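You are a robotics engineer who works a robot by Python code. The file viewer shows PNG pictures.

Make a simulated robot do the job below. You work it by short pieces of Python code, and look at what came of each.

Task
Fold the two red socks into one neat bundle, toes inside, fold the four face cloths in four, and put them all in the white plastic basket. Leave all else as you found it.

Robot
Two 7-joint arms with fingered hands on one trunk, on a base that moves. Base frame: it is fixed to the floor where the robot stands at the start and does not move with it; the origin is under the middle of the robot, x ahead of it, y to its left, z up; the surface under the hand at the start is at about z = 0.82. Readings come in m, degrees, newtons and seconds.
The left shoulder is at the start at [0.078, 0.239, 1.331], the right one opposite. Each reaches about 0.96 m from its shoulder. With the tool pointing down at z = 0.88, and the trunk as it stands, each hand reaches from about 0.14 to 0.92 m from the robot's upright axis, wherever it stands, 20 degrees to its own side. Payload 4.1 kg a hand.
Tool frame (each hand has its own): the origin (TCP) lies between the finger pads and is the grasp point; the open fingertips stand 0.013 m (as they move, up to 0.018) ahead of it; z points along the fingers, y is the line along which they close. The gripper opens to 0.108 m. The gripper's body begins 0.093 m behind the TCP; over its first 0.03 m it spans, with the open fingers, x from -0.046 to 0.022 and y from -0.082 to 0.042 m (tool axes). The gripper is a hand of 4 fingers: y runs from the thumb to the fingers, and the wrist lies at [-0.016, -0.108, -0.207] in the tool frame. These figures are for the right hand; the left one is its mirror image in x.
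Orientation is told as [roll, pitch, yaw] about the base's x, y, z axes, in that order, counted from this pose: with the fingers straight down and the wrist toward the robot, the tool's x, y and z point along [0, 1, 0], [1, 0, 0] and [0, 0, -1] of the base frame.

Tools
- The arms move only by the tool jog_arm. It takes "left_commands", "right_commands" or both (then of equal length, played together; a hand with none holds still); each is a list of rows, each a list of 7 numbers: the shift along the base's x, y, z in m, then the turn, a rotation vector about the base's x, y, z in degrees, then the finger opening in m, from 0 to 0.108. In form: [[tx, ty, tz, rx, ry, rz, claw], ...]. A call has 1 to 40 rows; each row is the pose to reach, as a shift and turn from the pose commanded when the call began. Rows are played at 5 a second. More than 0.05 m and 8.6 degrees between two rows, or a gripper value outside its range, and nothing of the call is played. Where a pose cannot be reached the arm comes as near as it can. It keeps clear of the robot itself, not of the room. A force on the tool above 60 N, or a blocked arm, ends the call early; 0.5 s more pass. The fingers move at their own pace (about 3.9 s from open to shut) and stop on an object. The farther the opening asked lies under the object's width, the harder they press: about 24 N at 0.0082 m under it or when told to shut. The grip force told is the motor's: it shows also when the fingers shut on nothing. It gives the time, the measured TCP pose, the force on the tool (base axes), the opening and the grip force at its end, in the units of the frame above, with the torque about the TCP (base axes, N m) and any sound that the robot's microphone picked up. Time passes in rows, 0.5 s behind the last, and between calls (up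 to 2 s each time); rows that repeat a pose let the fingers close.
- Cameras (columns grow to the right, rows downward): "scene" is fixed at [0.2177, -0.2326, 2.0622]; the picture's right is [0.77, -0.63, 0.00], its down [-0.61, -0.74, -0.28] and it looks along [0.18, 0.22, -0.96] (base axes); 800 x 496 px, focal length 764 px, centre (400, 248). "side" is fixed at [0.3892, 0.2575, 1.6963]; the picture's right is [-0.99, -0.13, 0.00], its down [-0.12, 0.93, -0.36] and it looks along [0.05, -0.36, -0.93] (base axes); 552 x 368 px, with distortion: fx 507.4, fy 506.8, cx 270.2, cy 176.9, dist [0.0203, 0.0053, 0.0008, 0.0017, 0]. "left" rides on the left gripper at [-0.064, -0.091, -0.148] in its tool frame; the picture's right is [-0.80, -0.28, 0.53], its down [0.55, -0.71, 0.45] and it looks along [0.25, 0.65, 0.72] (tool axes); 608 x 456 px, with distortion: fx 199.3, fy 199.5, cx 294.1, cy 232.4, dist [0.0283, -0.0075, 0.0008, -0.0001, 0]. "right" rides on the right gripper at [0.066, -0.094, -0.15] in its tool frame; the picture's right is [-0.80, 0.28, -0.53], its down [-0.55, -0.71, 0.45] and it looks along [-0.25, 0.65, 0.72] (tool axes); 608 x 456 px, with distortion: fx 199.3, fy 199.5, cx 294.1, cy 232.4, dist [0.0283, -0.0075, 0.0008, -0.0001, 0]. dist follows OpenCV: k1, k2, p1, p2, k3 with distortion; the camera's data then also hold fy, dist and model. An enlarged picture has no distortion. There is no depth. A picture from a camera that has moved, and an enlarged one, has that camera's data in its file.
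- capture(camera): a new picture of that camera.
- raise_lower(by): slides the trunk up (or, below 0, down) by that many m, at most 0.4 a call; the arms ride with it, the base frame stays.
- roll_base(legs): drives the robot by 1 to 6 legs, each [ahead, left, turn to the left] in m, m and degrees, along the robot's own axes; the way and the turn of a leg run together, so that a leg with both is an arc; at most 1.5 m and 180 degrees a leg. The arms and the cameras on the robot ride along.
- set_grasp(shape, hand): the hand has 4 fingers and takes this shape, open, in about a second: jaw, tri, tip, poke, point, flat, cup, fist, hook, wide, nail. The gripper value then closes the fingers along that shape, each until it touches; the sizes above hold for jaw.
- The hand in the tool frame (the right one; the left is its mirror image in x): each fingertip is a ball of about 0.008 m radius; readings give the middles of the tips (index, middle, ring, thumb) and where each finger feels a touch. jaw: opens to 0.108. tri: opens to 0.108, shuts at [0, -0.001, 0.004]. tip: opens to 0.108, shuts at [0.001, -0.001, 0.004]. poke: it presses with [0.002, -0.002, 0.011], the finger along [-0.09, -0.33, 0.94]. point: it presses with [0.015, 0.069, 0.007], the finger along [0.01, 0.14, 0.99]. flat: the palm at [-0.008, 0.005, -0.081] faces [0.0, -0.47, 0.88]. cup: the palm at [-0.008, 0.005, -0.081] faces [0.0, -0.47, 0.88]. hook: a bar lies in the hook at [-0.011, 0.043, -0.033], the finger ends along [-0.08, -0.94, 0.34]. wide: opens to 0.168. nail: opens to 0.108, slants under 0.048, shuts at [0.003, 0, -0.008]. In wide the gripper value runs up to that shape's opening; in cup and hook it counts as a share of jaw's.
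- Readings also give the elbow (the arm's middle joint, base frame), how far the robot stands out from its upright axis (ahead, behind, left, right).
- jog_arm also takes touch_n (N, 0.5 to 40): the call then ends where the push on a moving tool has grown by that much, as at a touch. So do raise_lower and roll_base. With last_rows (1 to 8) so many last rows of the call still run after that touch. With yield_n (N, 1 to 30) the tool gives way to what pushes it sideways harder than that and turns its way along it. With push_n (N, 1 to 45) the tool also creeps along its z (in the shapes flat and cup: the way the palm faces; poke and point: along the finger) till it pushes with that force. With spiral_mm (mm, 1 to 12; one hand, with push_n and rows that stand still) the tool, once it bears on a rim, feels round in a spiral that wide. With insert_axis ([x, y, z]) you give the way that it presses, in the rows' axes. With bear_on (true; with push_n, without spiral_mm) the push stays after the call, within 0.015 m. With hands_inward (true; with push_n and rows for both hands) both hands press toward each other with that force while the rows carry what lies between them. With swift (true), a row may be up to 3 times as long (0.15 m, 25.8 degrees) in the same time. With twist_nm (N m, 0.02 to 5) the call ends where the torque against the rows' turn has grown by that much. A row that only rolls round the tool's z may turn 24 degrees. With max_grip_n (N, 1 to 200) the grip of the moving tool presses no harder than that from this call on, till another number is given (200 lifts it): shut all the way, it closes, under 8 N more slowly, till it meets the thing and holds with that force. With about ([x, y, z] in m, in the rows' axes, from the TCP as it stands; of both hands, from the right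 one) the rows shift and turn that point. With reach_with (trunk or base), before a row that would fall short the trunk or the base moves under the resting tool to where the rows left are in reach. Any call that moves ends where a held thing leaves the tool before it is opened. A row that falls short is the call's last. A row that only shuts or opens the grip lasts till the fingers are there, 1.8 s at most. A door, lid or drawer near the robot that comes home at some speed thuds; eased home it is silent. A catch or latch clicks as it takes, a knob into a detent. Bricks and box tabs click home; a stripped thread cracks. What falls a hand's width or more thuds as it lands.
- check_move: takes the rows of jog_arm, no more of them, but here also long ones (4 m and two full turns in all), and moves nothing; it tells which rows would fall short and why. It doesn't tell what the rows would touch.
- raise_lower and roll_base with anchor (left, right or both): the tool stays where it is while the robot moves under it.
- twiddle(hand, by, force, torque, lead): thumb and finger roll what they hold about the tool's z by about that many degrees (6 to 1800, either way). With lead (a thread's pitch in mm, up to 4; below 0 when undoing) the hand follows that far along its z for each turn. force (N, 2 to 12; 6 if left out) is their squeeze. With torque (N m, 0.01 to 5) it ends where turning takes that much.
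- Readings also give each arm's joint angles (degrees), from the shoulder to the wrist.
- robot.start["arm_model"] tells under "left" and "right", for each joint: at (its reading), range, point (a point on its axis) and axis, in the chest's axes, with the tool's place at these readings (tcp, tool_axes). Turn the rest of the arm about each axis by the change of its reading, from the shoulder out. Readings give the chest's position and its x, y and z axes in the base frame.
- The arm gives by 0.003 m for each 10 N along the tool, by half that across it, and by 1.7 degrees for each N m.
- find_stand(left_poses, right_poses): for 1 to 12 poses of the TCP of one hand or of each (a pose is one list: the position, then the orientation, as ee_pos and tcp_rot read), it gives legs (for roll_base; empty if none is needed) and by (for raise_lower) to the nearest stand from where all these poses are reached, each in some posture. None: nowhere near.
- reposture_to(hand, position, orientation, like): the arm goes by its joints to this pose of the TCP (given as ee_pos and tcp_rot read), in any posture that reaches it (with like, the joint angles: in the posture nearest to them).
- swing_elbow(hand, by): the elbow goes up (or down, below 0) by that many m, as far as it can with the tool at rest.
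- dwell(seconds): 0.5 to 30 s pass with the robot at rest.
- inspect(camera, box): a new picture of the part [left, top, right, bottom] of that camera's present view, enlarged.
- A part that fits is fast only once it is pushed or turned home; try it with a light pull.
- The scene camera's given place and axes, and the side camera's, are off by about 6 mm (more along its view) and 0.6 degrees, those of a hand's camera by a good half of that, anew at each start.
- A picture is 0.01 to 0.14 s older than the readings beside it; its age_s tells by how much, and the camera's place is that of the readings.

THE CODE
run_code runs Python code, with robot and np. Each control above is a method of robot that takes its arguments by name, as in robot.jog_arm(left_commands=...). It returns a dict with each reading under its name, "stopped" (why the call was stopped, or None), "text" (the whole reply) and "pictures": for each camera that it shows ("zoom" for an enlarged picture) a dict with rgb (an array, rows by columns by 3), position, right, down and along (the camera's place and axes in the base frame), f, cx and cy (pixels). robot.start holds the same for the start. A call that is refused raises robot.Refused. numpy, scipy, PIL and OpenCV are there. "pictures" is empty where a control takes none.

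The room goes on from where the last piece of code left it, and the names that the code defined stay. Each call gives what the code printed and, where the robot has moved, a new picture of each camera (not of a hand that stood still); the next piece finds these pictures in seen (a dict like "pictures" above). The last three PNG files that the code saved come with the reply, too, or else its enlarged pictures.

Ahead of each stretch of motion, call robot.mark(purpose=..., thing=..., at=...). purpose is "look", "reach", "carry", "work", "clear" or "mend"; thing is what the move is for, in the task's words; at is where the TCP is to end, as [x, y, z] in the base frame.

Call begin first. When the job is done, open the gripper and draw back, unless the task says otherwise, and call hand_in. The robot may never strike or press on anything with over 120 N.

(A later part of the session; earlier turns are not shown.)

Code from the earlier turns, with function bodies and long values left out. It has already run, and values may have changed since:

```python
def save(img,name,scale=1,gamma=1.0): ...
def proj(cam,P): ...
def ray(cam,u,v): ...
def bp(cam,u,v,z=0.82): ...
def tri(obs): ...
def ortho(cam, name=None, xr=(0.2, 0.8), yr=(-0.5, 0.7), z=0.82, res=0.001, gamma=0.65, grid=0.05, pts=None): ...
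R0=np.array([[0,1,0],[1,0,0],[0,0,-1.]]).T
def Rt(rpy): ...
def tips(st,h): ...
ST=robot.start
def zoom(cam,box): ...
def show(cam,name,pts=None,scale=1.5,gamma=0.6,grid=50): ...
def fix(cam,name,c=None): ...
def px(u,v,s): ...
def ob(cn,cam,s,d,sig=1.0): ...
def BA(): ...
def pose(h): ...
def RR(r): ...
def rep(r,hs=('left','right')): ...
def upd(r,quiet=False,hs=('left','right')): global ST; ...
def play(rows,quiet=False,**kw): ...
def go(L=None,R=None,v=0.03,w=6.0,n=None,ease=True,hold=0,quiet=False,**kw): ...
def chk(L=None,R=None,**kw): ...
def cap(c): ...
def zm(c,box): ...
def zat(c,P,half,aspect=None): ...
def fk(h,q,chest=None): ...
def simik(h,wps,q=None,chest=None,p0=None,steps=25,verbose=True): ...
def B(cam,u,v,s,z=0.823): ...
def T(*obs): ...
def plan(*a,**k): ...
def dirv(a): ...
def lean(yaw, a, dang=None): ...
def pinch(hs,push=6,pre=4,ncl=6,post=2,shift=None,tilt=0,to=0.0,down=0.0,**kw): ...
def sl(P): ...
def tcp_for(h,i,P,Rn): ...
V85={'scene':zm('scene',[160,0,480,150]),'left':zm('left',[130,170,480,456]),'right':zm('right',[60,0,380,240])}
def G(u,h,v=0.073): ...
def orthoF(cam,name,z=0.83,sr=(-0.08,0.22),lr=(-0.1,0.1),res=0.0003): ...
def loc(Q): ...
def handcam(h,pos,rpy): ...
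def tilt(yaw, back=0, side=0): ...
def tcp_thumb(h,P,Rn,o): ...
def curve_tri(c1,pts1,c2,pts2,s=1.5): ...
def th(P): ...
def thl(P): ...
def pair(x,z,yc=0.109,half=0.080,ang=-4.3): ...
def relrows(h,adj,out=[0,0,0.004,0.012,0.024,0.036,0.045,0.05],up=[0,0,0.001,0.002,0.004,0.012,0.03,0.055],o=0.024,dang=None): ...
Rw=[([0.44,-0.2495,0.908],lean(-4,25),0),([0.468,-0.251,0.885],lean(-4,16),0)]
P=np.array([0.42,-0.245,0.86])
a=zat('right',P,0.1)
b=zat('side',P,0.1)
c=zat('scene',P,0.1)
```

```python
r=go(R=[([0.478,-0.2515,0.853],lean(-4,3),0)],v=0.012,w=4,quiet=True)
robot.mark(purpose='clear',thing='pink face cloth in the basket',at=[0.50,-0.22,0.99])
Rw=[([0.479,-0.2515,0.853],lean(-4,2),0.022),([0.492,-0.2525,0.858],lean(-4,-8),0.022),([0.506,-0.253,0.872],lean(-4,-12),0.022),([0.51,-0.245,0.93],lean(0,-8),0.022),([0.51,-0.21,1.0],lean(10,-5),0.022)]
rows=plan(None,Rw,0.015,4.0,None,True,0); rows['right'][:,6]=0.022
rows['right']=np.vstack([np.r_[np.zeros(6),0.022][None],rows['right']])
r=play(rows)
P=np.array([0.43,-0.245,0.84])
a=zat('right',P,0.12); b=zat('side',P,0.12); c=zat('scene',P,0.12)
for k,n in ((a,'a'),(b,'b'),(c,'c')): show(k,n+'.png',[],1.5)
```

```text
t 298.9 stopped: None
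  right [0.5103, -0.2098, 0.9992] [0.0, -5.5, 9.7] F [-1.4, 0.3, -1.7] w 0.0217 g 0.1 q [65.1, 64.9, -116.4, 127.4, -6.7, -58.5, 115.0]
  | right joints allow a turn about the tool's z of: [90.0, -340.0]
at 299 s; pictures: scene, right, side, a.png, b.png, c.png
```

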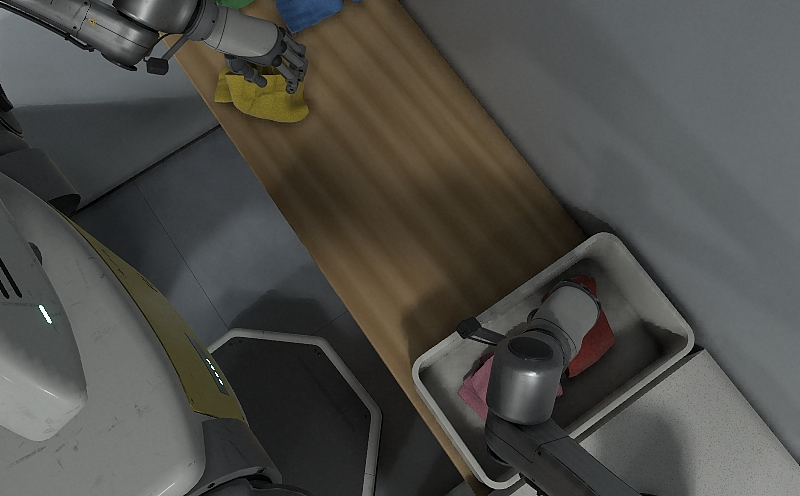

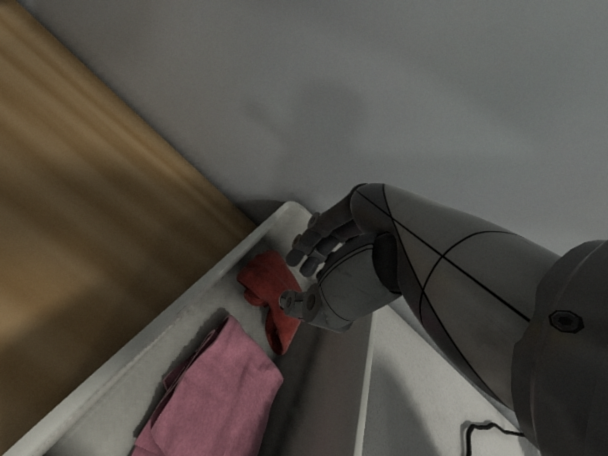

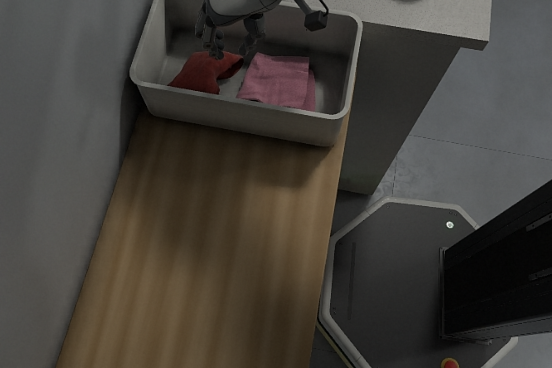

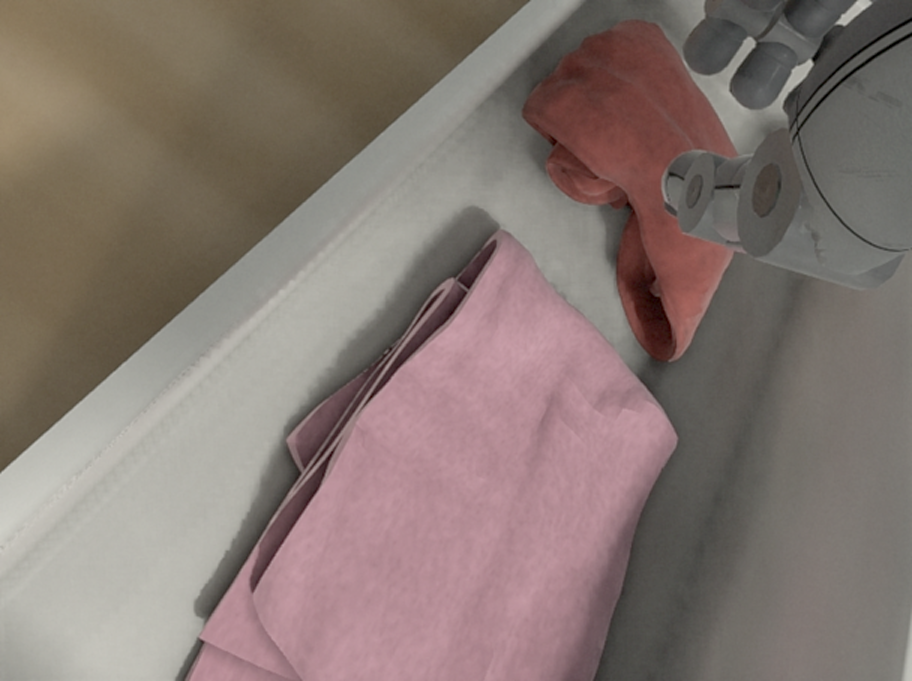

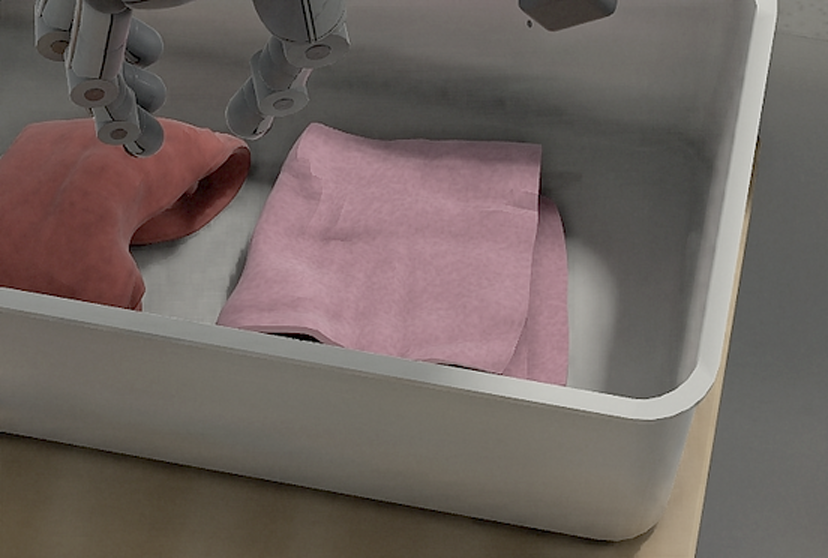

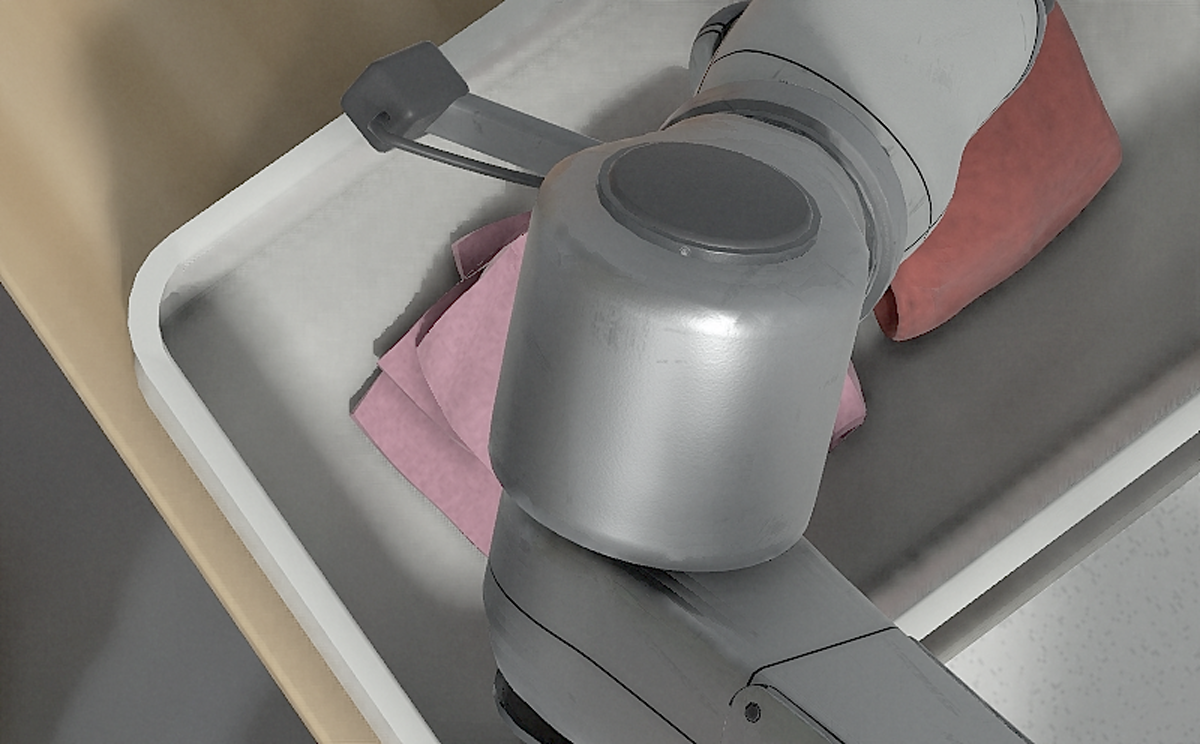

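```python
P=np.array([0.43,0.42,0.84])
a=zat('left',P,0.13); b=zat('scene',P,0.12)
show(a,'a.png',[],1.6); show(b,'b.png',[],1.4)
print(V85.keys() if isinstance(V85,dict) else type(V85))
```

```text
dict_keys(['scene', 'left', 'right'])
at 299 s; pictures: a.png, b.png
```

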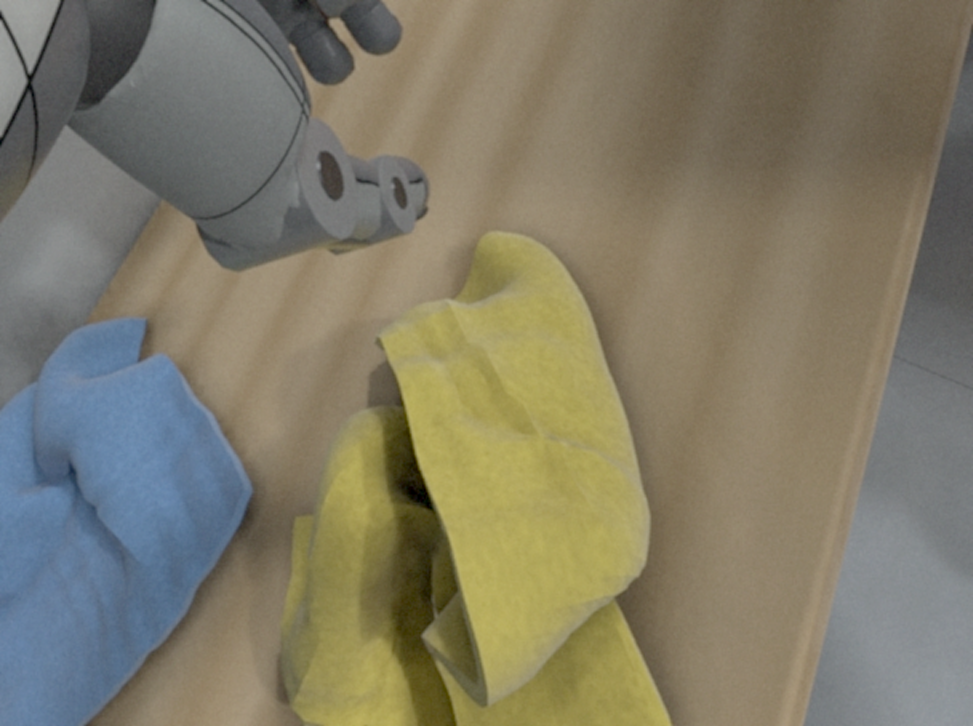

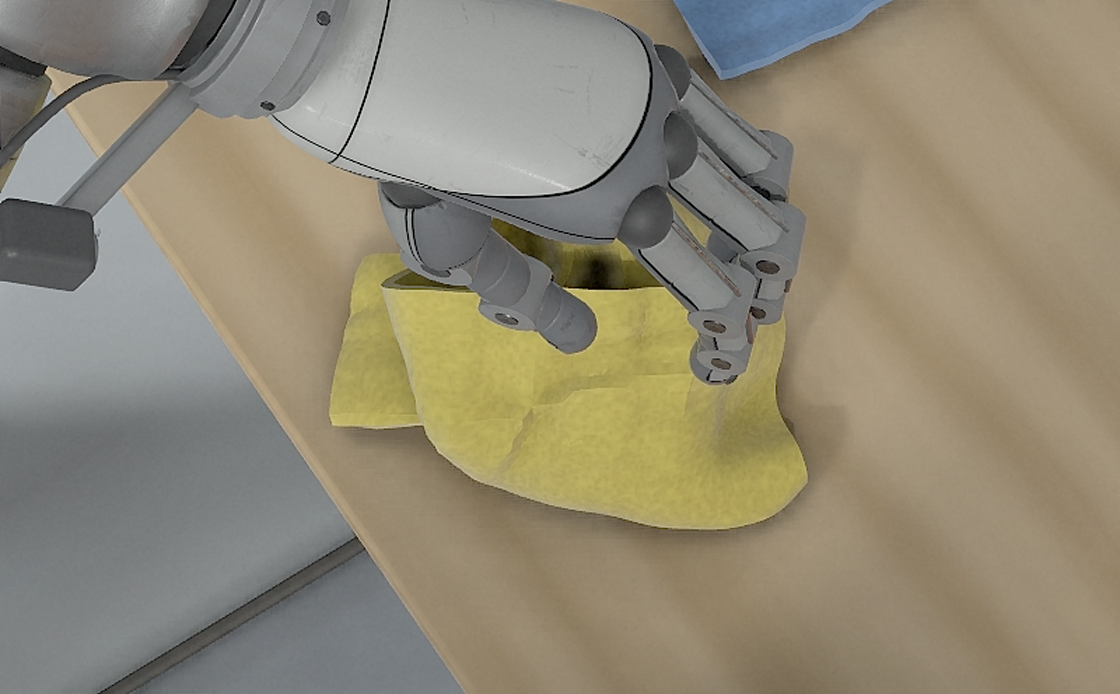

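```python
a=zat('left',np.array([0.48,0.39,0.86]),0.06); show(a,'a.png',[],1.5)
for k in V85: print(k,V85[k]['rgb'].shape,V85[k]['position'],V85[k]['f'])
def crop(cam,P,half,name,sc=None,pts=None,gamma=0.6):
    u,v=proj(cam,P); dist=(np.array(P)-cam['position'])@cam['along']; hh=int(half*cam['f']/dist)
    H,W=cam['rgb'].shape[:2]; u0=int(max(0,u-hh)); v0=int(max(0,v-hh)); c2=dict(cam); c2['rgb']=cam['rgb'][v0:int(v+hh),u0:int(u+hh)]; c2['cx']=cam['cx']-u0; c2['cy']=cam['cy']-v0
    sc=sc or round(800/(2*hh),1); show(c2,name,pts or [],sc,gamma); return c2,sc
b,sb=crop(V85['scene'],[0.44,0.42,0.85],0.12,'b.png'); c,sc_=crop(V85['left'],[0.44,0.42,0.85],0.13,'c.png'); print(sb,sc_)
```

```text
scene (496, 800, 3) [ 0.2163 -0.2312  2.0578] 1910.9
left (454, 608, 3) [0.3644 0.4159 1.1131] 323.5
right (454, 608, 3) [0.3146 0.2128 1.0114] 384.9
2.3 2.3
at 299 s; pictures: a.png, b.png, c.png
```

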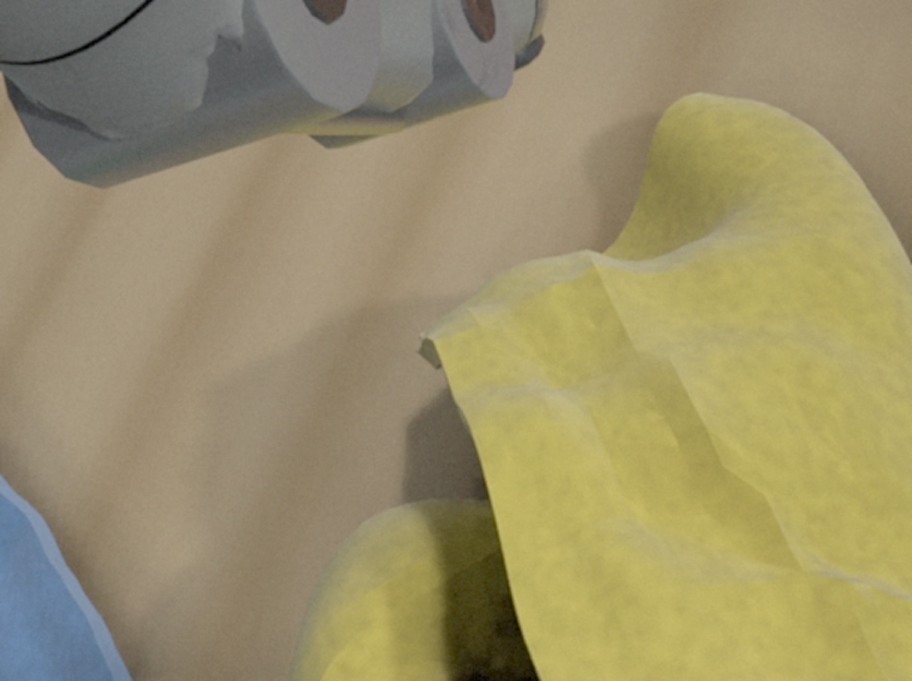

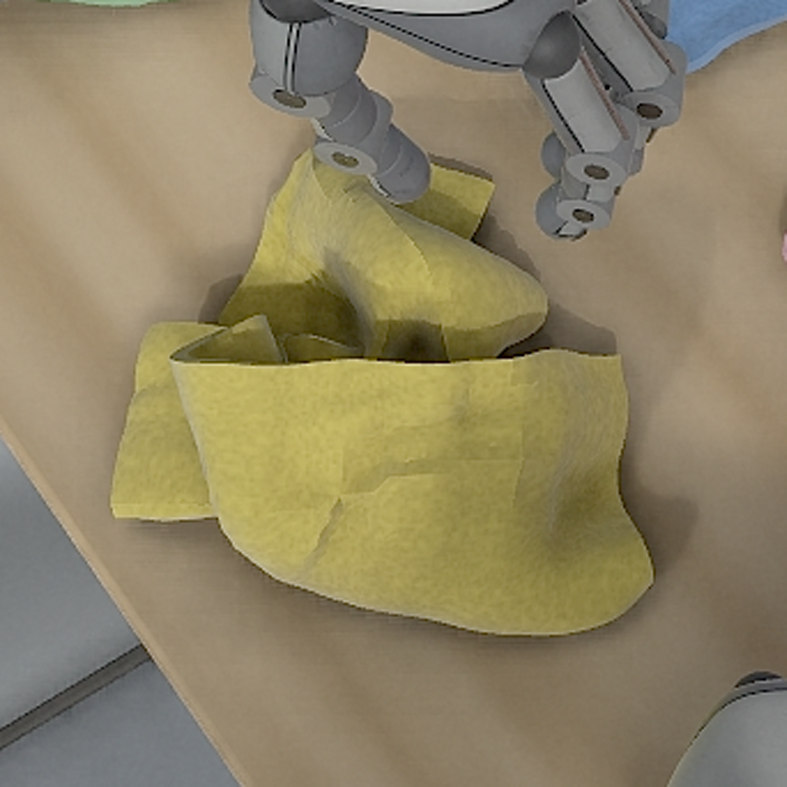

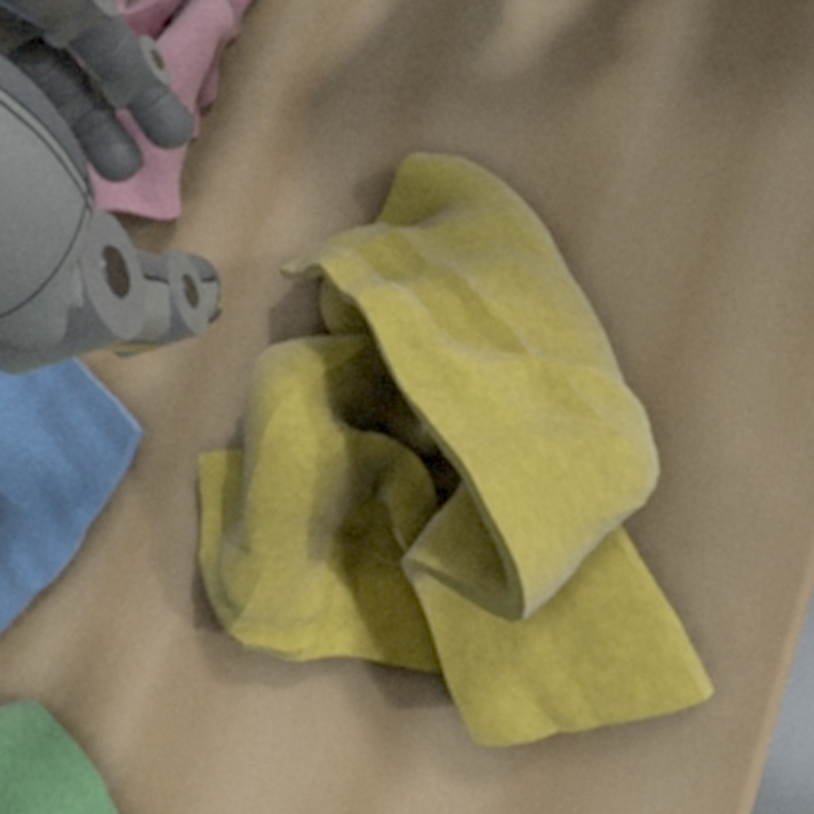

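```python
A=T((c,283,269,2.3),(b,621,355,2.3),(a,421,348,1.5)); print('A',A); A=A[0]
F1=T((c,521,615,2.3),(b,173,358,2.3)); print('F1',F1)
Bc=T((c,403,562,2.3),(b,265,317,2.3)); print('B',Bc)
print('C',T((c,713,690,2.3),(b,113,516,2.3)))
print('D',T((c,198,454,2.3),(b,494,184,2.3)))
def ctri(c1,s1,pts1,c2,s2,pts2):
    p2=np.array(pts2,float); tt=np.linspace(0,len(p2)-1,200); d2=np.c_[np.interp(tt,np.arange(len(p2)),p2[:,0]),np.interp(tt,np.arange(len(p2)),p2[:,1])]
    out=[]
    for u,v in pts1:
        best=min((T((c1,u,v,s1),(c2,*q,s2)) for q in d2),key=lambda x:x[1]); out.append(best[0]); print((u,v),best[0].round(3),round(best[1],1))
    return np.array(out)
E=ctri(b,2.3,[(590,355),(555,349),(510,358),(450,362),(380,360),(280,363)],c,2.3,[(283,269),(300,272),(322,268),(345,292),(365,310),(385,355),(420,410),(470,480),(510,555),(521,615)])
print('other edge')
E=ctri(a,1.5,[(440,325),(480,292),(530,262),(590,250)],b,2.3,[(621,355),(628,400),(622,450),(620,500),(650,560)])
```

```text
A (array([0.5044, 0.394 , 0.8373]), np.float64(3.4))
F1 (array([0.3906, 0.4498, 0.8891]), np.float64(3.3))
B (array([0.4231, 0.457 , 0.867 ]), np.float64(2.2))
C (array([0.3541, 0.4508, 0.8304]), np.float64(3.9))
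D (array([0.5106, 0.4684, 0.8349]), np.float64(0.7))
(590, 355) [0.494 0.394 0.851] 0.1
(555, 349) [0.484 0.394 0.865] 0.1
(510, 358) [0.469 0.392 0.88 ] 0.1
(450, 362) [0.452 0.399 0.887] 0.0
(380, 360) [0.436 0.411 0.888] 0.0
(280, 363) [0.412 0.427 0.892] 0.2
other edge
(440, 325) [0.502 0.389 0.837] 0.1
(480, 292) [0.497 0.381 0.836] 0.1
(530, 262) [0.489 0.372 0.836] 0.2
(590, 250) [0.482 0.365 0.83 ] 0.0
at 299 s; pictures: none, as the robot has not moved
```

```python
def tipsat(h,o):
    sx=1 if h=='right' else -1
    return np.array([[sx*0.0085,o/2+0.008,0.0037],[-sx*0.0095,o/2+0.008,0.0037],[-sx*0.027,o/2+0.008,0.001],[-sx*0.002,-(o/2+0.009),0.0027]])
def tcp_f(h,P,Rn,o):   # TCP so that the point between index and middle tip is at P
    t=tipsat(h,o); return np.array(P)-(Rn.as_matrix()@R0)@((t[0]+t[1])/2)
def tw(h,p,Rn,o): return np.array(p)+tipsat(h,o)@(Rn.as_matrix()@R0).T
for lz in (-30,-38):
    Rn=lean(0,lz); o=0.058
    Lw=[([0.37,0.40,0.96],lean(-22,-22),0.05),(tcp_f('left',[0.36,0.456,0.875],Rn,o),Rn,o),(tcp_f('left',[0.386,0.456,0.831],Rn,o),Rn,o),(tcp_f('left',[0.344,0.456,0.831],Rn,o),Rn,o),(tcp_f('left',[0.344,0.456,0.831],Rn,0.004),Rn,0.0)]
    print(lz,tw('left',Lw[2][0],Rn,o).round(3)); chk(L=Lw,v=0.025); q=simik('left',[(w[0],w[1]) for w in Lw])
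s=zat('scene',np.array([0.38,0.45,0.83]),0.07); ortho(s,'a.png',xr=(0.30,0.44),yr=(0.38,0.54),z=0.82,res=0.0002,grid=0.01)
```

```text
-30 [[0.386 0.447 0.831]
 [0.386 0.465 0.831]
 [0.385 0.483 0.833]
 [0.321 0.458 0.794]]
16 rows
every row is in reach
left fingertips at the last pose, as now bent (base frame): [[0.356, 0.447, 0.837], [0.356, 0.466, 0.838], [0.354, 0.484, 0.841], [0.313, 0.458, 0.814]]
left [0.37 0.4  0.96] err 0.000 q [-36.  58. -16. 120.   1.  -6.  38.] elbow [-0.091  0.549  1.246] wrist [0.211 0.482 1.111]
left [0.326 0.456 0.86 ] err 0.000 q [-39.  26.  -4. 102.  -4.   6.  28.] elbow [-0.16   0.386  1.137] wrist [0.129 0.472 0.985]
left [0.352 0.456 0.816] err 0.000 q [-33.  24.  -5.  93.  -4.   9.  25.] elbow [-0.123  0.38   1.109] wrist [0.155 0.472 0.941]
left [0.31  0.456 0.816] err 0.000 q [-38.  24.  -4.  94.  -4.  12.  25.] elbow [-0.152  0.372  1.125] wrist [0.113 0.472 0.941]
left [0.333 0.456 0.829] err 0.000 q [-36.  25.  -4.  96.  -4.   9.  26.] elbow [-0.142  0.38   1.121] wrist [0.136 0.472 0.954]
-38 [[0.386 0.447 0.831]
 [0.386 0.465 0.831]
 [0.384 0.483 0.833]
 [0.326 0.458 0.786]]
16 rows
every row is in reach
left fingertips at the last pose, as now bent (base frame): [[0.354, 0.447, 0.839], [0.355, 0.466, 0.839], [0.353, 0.484, 0.843], [0.316, 0.458, 0.81]]
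left [0.37 0.4  0.96] err 0.000 q [-36.  58. -16. 120.   1.  -6.  38.] elbow [-0.091  0.549  1.246] wrist [0.211 0.482 1.111]
left [0.329 0.456 0.855] err 0.000 q [-38.  22.  -2.  96.  -2.  18.  22.] elbow [-0.154  0.363  1.123] wrist [0.116 0.472 0.952]
left [0.355 0.456 0.811] err 0.000 q [-32.  21.  -3.  86.  -1.  21.  20.] elbow [-0.115  0.361  1.097] wrist [0.142 0.472 0.908]
left [0.313 0.456 0.811] err 0.000 q [-36.  20.  -3.  87.  -1.  25.  20.] elbow [-0.143  0.355  1.111] wrist [0.1   0.472 0.908]
left [0.334 0.456 0.828] err 0.000 q [-35.  21.  -3.  91.  -2.  20.  21.] elbow [-0.138  0.36   1.11 ] wrist [0.121 0.472 0.924]
at 299 s; pictures: scene, side, a.png
```

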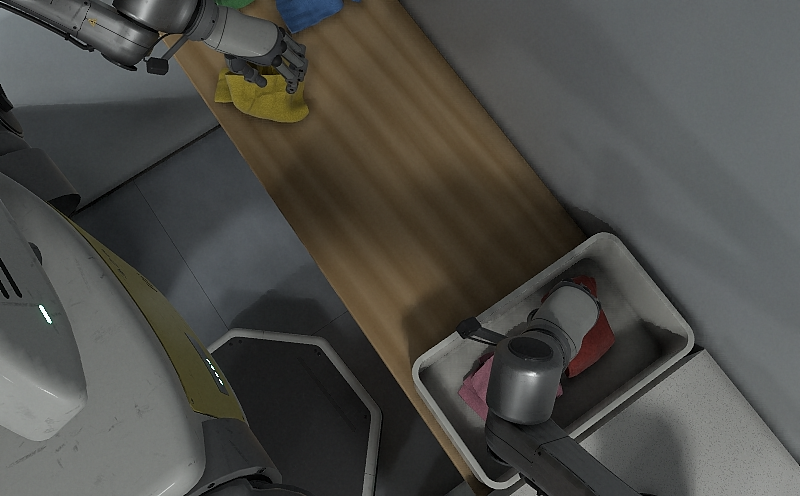

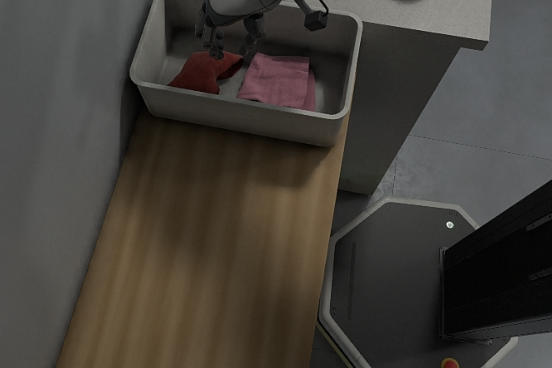

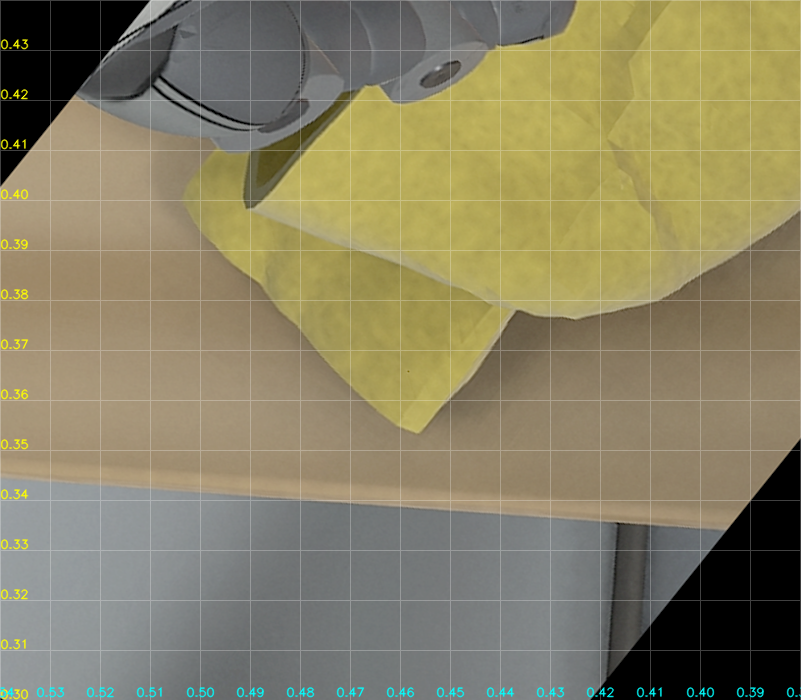

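```python
Rn=lean(0,-38); o=0.058
Lw=[([0.37,0.40,0.955],lean(-22,-24),0.048),(tcp_f('left',[0.358,0.455,0.868],Rn,o),Rn,o)]
Rw=[([0.50,-0.12,1.025],lean(25,-6),0.028),([0.48,-0.03,1.02],lean(38,-10),0.032)]
robot.mark(purpose='reach',thing='yellow face cloth, first corner',at=[0.355,0.456,0.811])
r=go(L=Lw,R=Rw,v=0.025)
a=zat('left',np.array([0.37,0.455,0.83]),0.06); show(a,'a.png',[[0.3541,0.4508,0.8304],[0.3385,0.455,0.82]],1.5)
s=zat('scene',np.array([0.48,-0.25,0.85]),0.16); ortho(s,'b.png',xr=(0.30,0.68),yr=(-0.38,-0.12),z=0.835,res=0.0004,grid=0.02)
b=zat('side',np.array([0.45,-0.25,0.84]),0.12); show(b,'c.png',[],1.5)
```

```text
t 302.6 stopped: None
  left [0.3267, 0.4544, 0.8482] [0.3, -37.8, 0.1] F [0.1, 0.1, 1.5] w 0.0574 g 0.0 q [-38.1, 21.5, -2.0, 95.7, -1.7, 18.1, 21.2]
  right [0.4801, -0.0292, 1.02] [0.0, -9.7, 38.3] F [-0.3, -0.7, 0.5] w 0.0311 g 0.1 q [71.5, 46.7, -116.6, 126.3, -8.8, -54.4, 104.8]
  | left joints allow a turn about the tool's z of: [230.0, -40.0]
  | right joints allow a turn about the tool's z of: [90.0, -270.0]
at 303 s; pictures: scene, right, left, side, a.png, b.png, c.png
```

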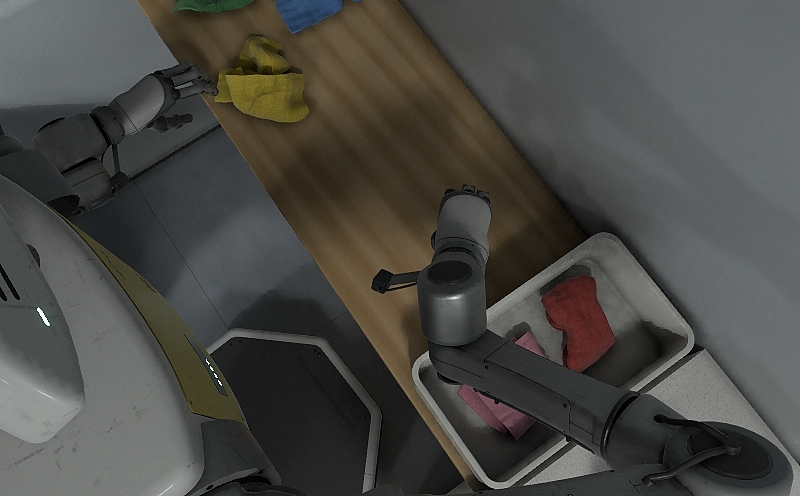

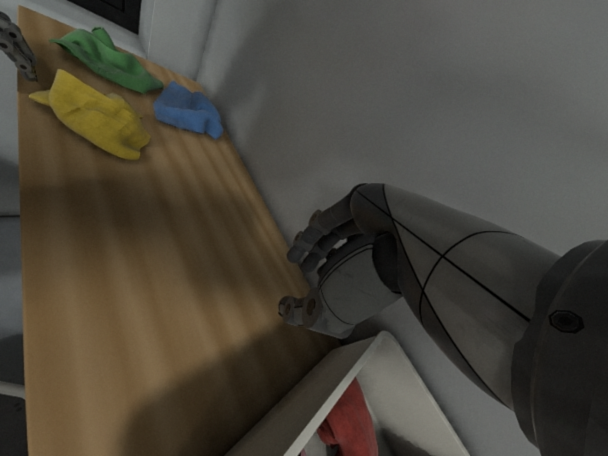

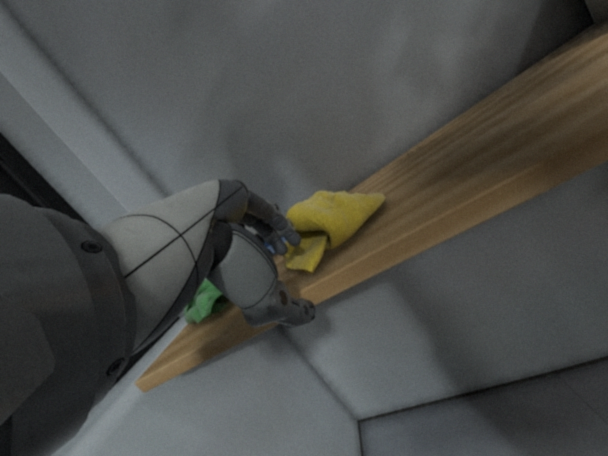

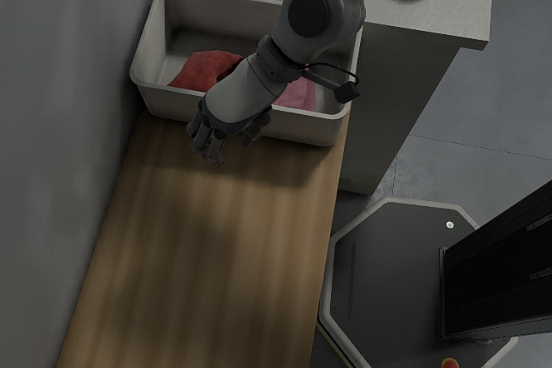

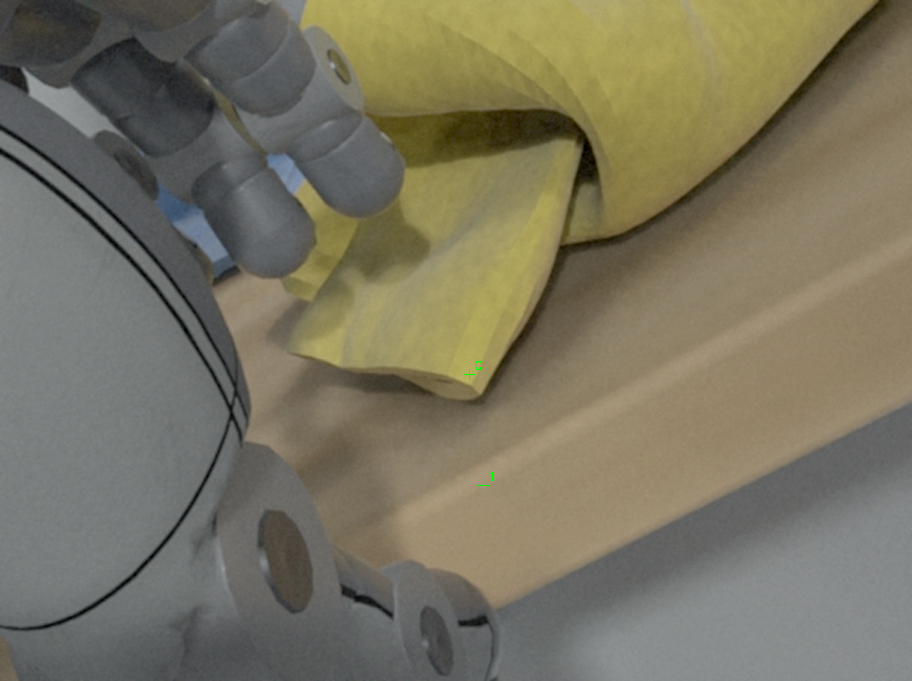

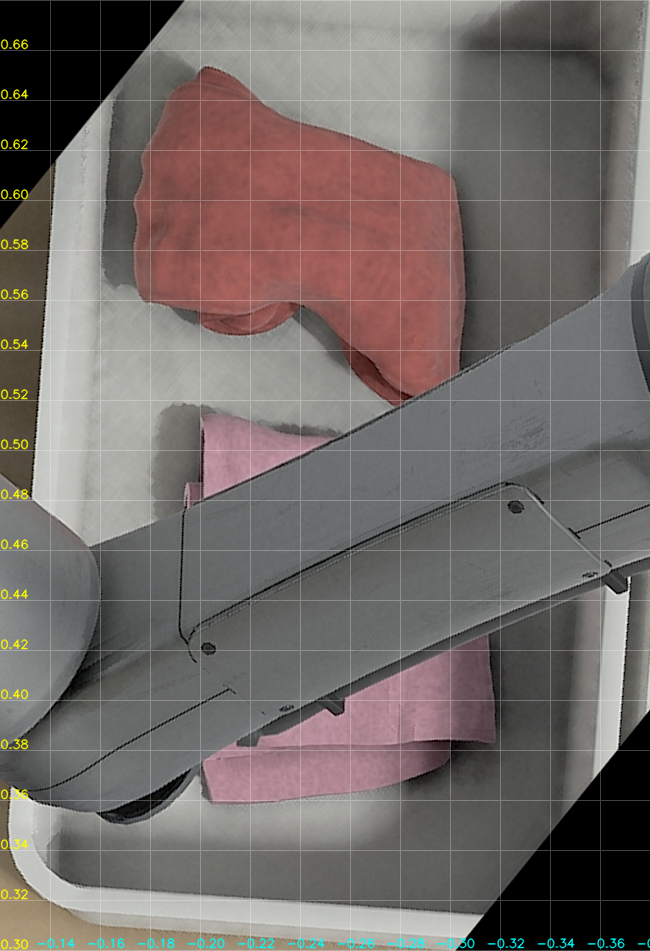

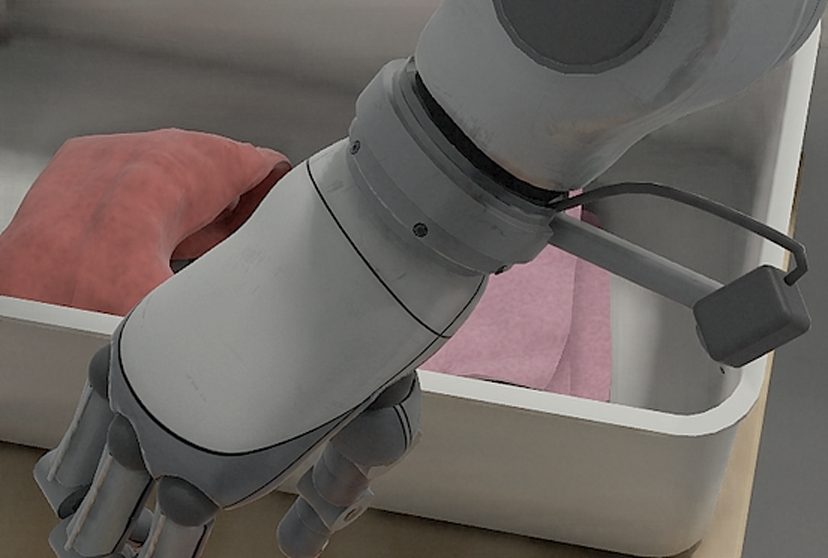

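```python
a=zat('left',np.array([0.365,0.462,0.828]),0.022); show(a,'a.png',[],1.6,gamma=0.55)
b=zat('right',np.array([0.42,0.43,0.84]),0.08); show(b,'b.png',[],1.6,gamma=0.55)
c=zat('scene',np.array([0.43,0.43,0.84]),0.1); show(c,'c.png',[],1.4,gamma=0.55)
```

```text
at 303 s; pictures: a.png, b.png, c.png
```

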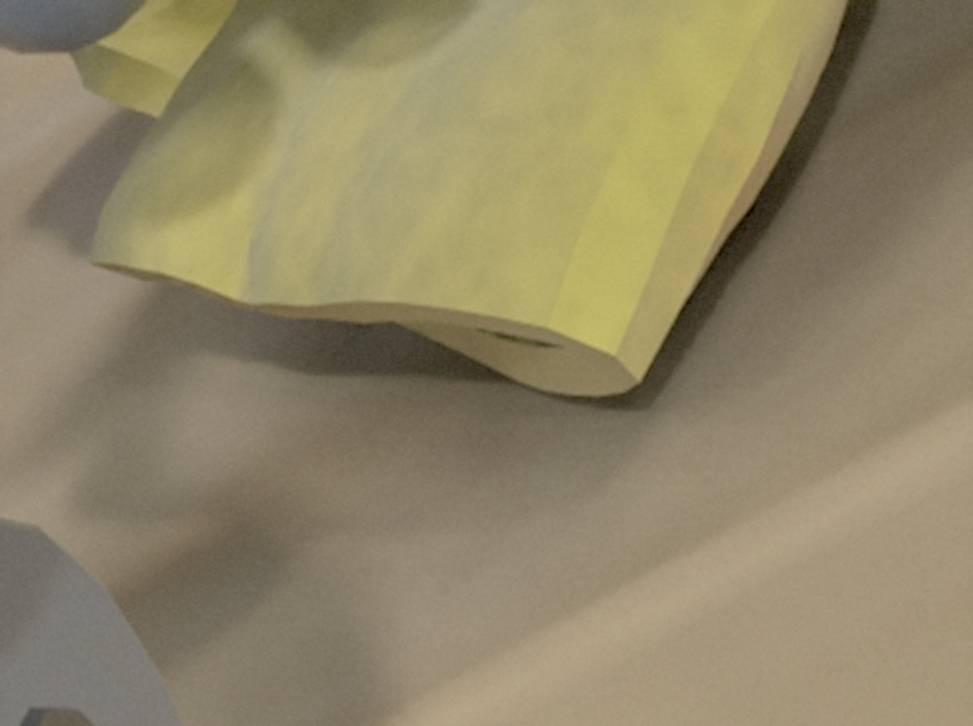

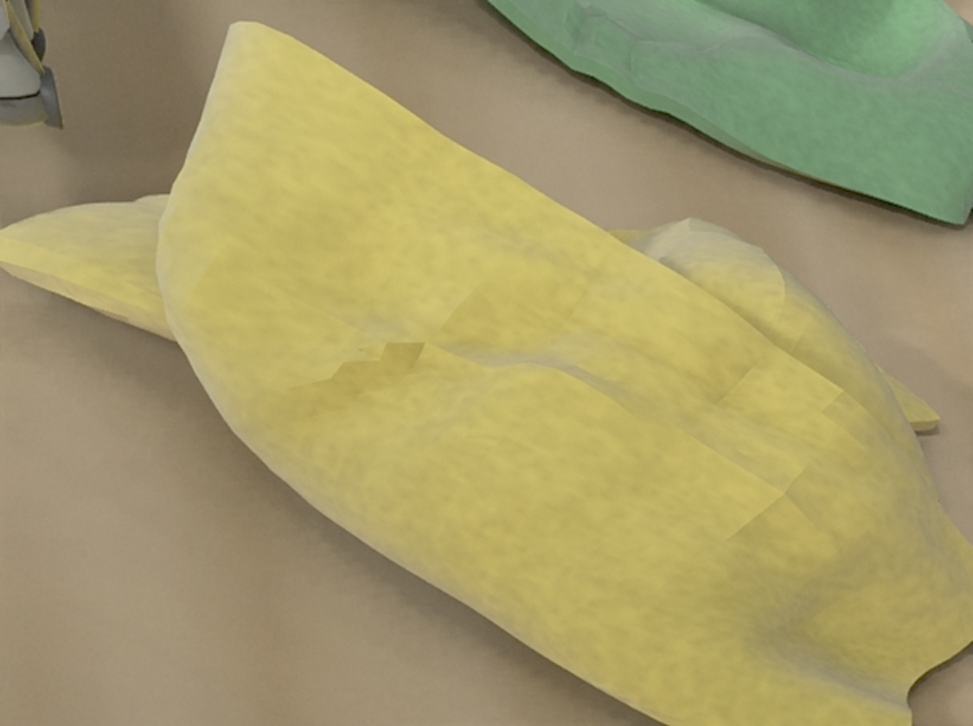

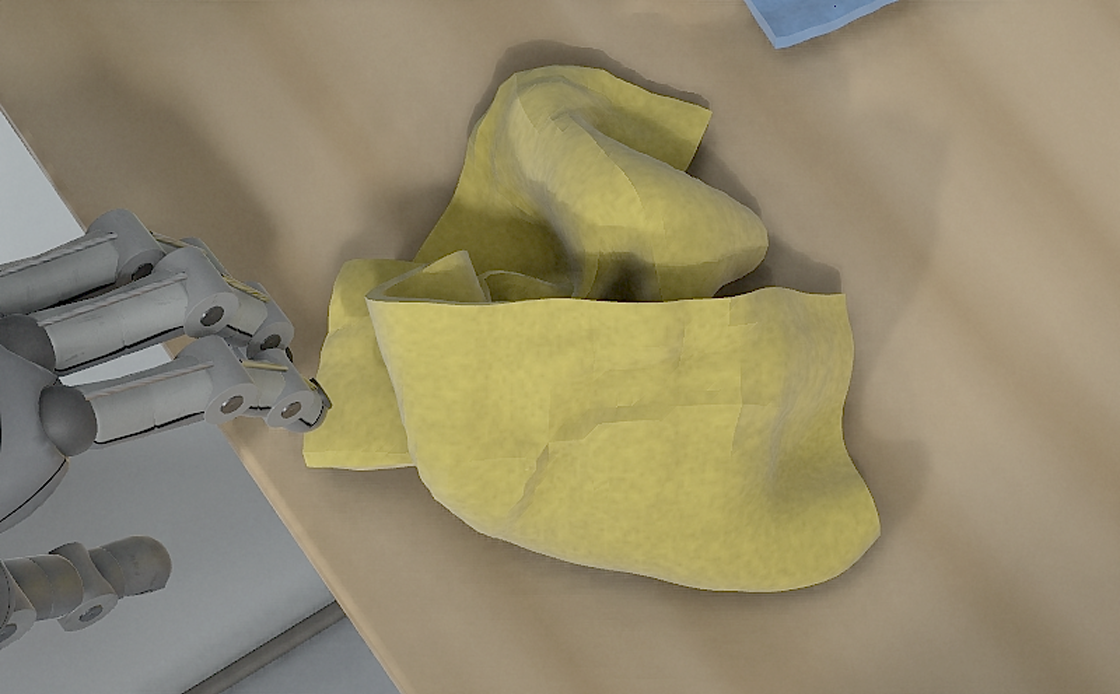

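```python
E0=T((a,95,263,1.6),(c,343,261,1.4)); print('E',E0); E0=E0[0]
EE=ctri(c,1.4,[(335,285),(328,330),(320,370),(305,440)],a,1.6,[(95,263),(170,277),(250,300),(360,302),(460,312),(555,330),(618,355),(640,380)])
print('far edge'); EE=ctri(a,1.6,[(100,220),(125,165),(165,105),(205,50),(235,0)],c,1.4,[(343,261),(380,259),(415,260),(450,262)])
print('under edge',B(a,410,325,1.6,0.822),B(a,500,375,1.6,0.822),B(c,417,257,1.4,0.824),B(c,455,195,1.4,0.824))
ortho(c,'a.png',xr=(0.33,0.54),yr=(0.36,0.56),z=0.834,res=0.00025,grid=0.01)
```

```text
E (array([0.3977, 0.4931, 0.837 ]), np.float64(7.9))
(335, 285) [0.391 0.489 0.838] 0.3
(328, 330) [0.382 0.48  0.835] 0.3
(320, 370) [0.372 0.471 0.834] 0.0
(305, 440) [0.356 0.456 0.833] 0.3
far edge
(100, 220) [0.4   0.491 0.838] 0.2
(125, 165) [0.403 0.488 0.84 ] 0.2
(165, 105) [0.407 0.484 0.841] 0.0
(205, 50) [0.411 0.481 0.842] 0.2
(235, 0) [0.414 0.477 0.843] 0.1
under edge [0.3933 0.4749 0.822 ] [0.3769 0.4661 0.822 ] [0.4171 0.4893 0.824 ] [0.4377 0.4989 0.824 ]
at 303 s; pictures: a.png
```

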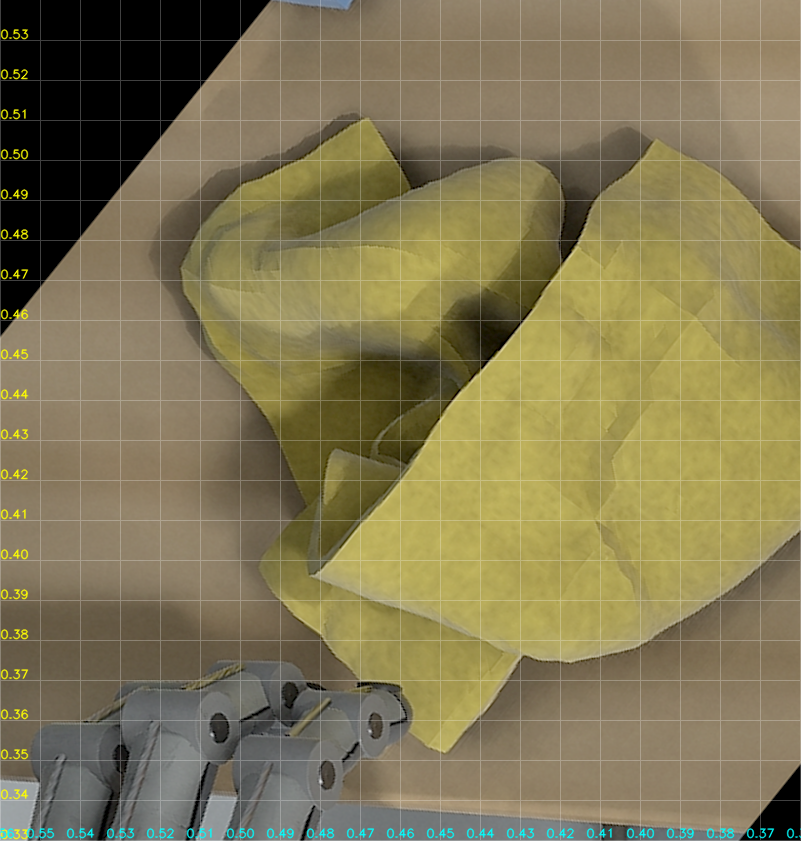

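```python
l=cap('left'); print('room corner on floor',bp(l,360,420,0.0),bp(l,362,452,0.0),bp(l,600,360,0.0))
Rn=lean(-72,-32); o=0.032
def tcp_t(h,P,Rn,o): return np.array(P)-(Rn.as_matrix()@R0)@tipsat(h,o)[3]
dd=dirv(-72)
Pt=np.array([0.3985,0.490,0.8288])
Lw=[([0.335,0.51,0.875],lean(-35,-35),0.045),(tcp_t('left',Pt-0.04*dd+[0,0,0.012],Rn,o),Rn,o),(tcp_t('left',Pt-0.022*dd,Rn,o),Rn,o),(tcp_t('left',Pt,Rn,o),Rn,o)]
chk(L=Lw,v=0.018); q=simik('left',[(w[0],w[1]) for w in Lw]); print(tw('left',Lw[-1][0],Rn,o).round(3))
g=zat('right',np.array([0.48,0.63,0.84]),0.1); show(g,'a.png',[[0.36,0.585,0.86]],1.4)
```

```text
room corner on floor [0.7642 0.809  0.    ] [0.6691 0.8233 0.    ] [0.705  0.0368 0.    ]
17 rows
every row is in reach
left fingertips at the last pose, as now bent (base frame): [[0.404, 0.437, 0.86], [0.422, 0.443, 0.86], [0.439, 0.45, 0.864], [0.397, 0.5, 0.822]]
left [0.335 0.51  0.875] err 0.000 q [-27.  56. -22.  76.  -2.  48.  36.] elbow [-0.053  0.546  1.213] wrist [0.174 0.642 0.982]
left [0.39  0.509 0.856] err 0.000 q [  9.  56. -51.  35. -18.  87.  37.] elbow [0.141 0.54  1.186] wrist [0.344 0.705 0.974]
left [0.396 0.492 0.844] err 0.000 q [  9.  54. -51.  36. -18.  85.  37.] elbow [0.143 0.534 1.179] wrist [0.349 0.688 0.962]
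left [0.403 0.471 0.844] err 0.000 q [  8.  55. -50.  41. -19.  80.  39.] elbow [0.136 0.538 1.181] wrist [0.356 0.667 0.962]
[[0.402 0.447 0.854]
 [0.419 0.452 0.854]
 [0.435 0.459 0.856]
 [0.398 0.49  0.829]]
at 303 s; pictures: scene, side, a.png
```

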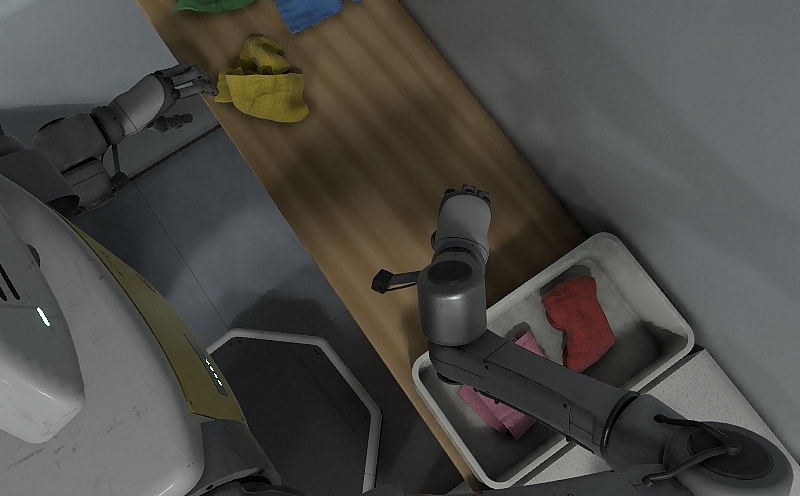

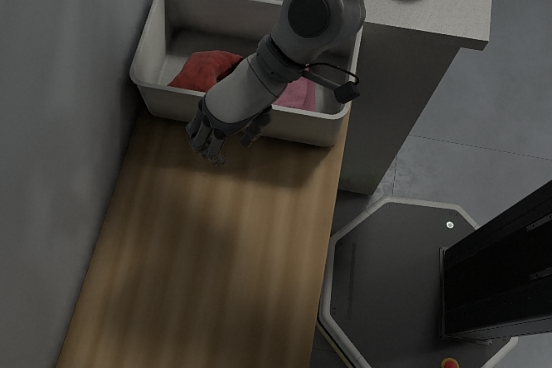

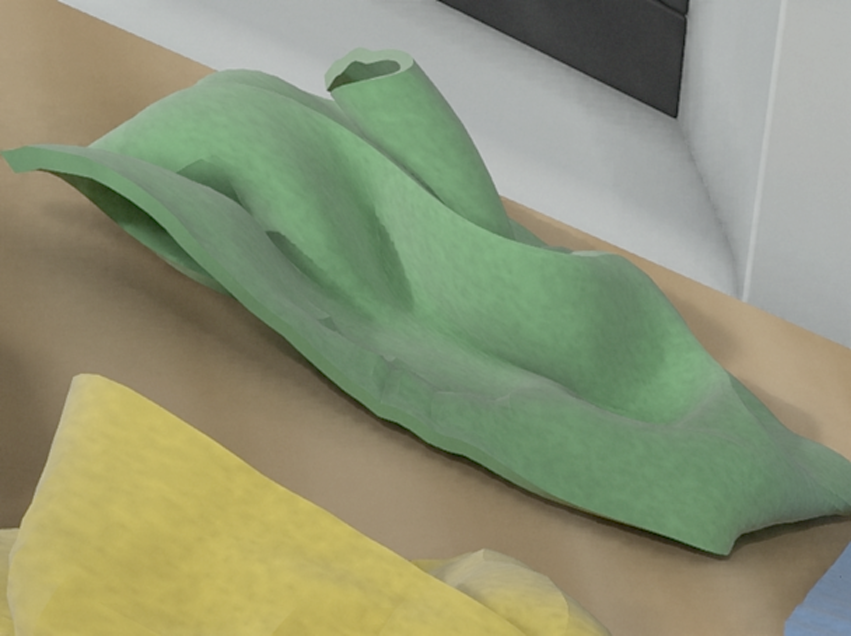

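```python
Rn=lean(-62,-32); dd=dirv(-62)
Pt=np.array([0.397,0.489,0.8288])
Lw=[([0.335,0.50,0.872],lean(-32,-35),0.045),(tcp_t('left',Pt-0.04*dd+[0,0,0.012],Rn,o),Rn,o),(tcp_t('left',Pt-0.022*dd,Rn,o),Rn,o),(tcp_t('left',Pt,Rn,o),Rn,o)]
robot.mark(purpose='reach',thing='yellow face cloth, true corner',at=Lw[-1][0].round(3).tolist())
r=go(L=Lw,v=0.014,w=6.5)
print(tips(ST,'left').round(4))
P=np.array([0.40,0.48,0.84])
a=zat('left',P,0.04); show(a,'a.png',[],1.5); c=zat('scene',P,0.06); show(c,'b.png',[],1.2)
```

```text
t 306.0 stopped: None
  left [0.404, 0.4712, 0.845] [-0.1, -32.0, -62.0] F [-0.2, 2.0, 5.5] w 0.0322 g 0.1 q [-0.1, 56.9, -42.8, 52.7, -15.7, 68.8, 41.1]
  | left_touch: [-, -, -, [-0.0014, -0.0269, 0.012]]
  | left joints allow a turn about the tool's z of: [360.0, -240.0]
[[0.4069 0.4476 0.8543]
 [0.4235 0.4559 0.8544]
 [0.4389 0.466  0.857 ]
 [0.3962 0.4875 0.8304]]
at 306 s; pictures: scene, left, side, a.png, b.png
```

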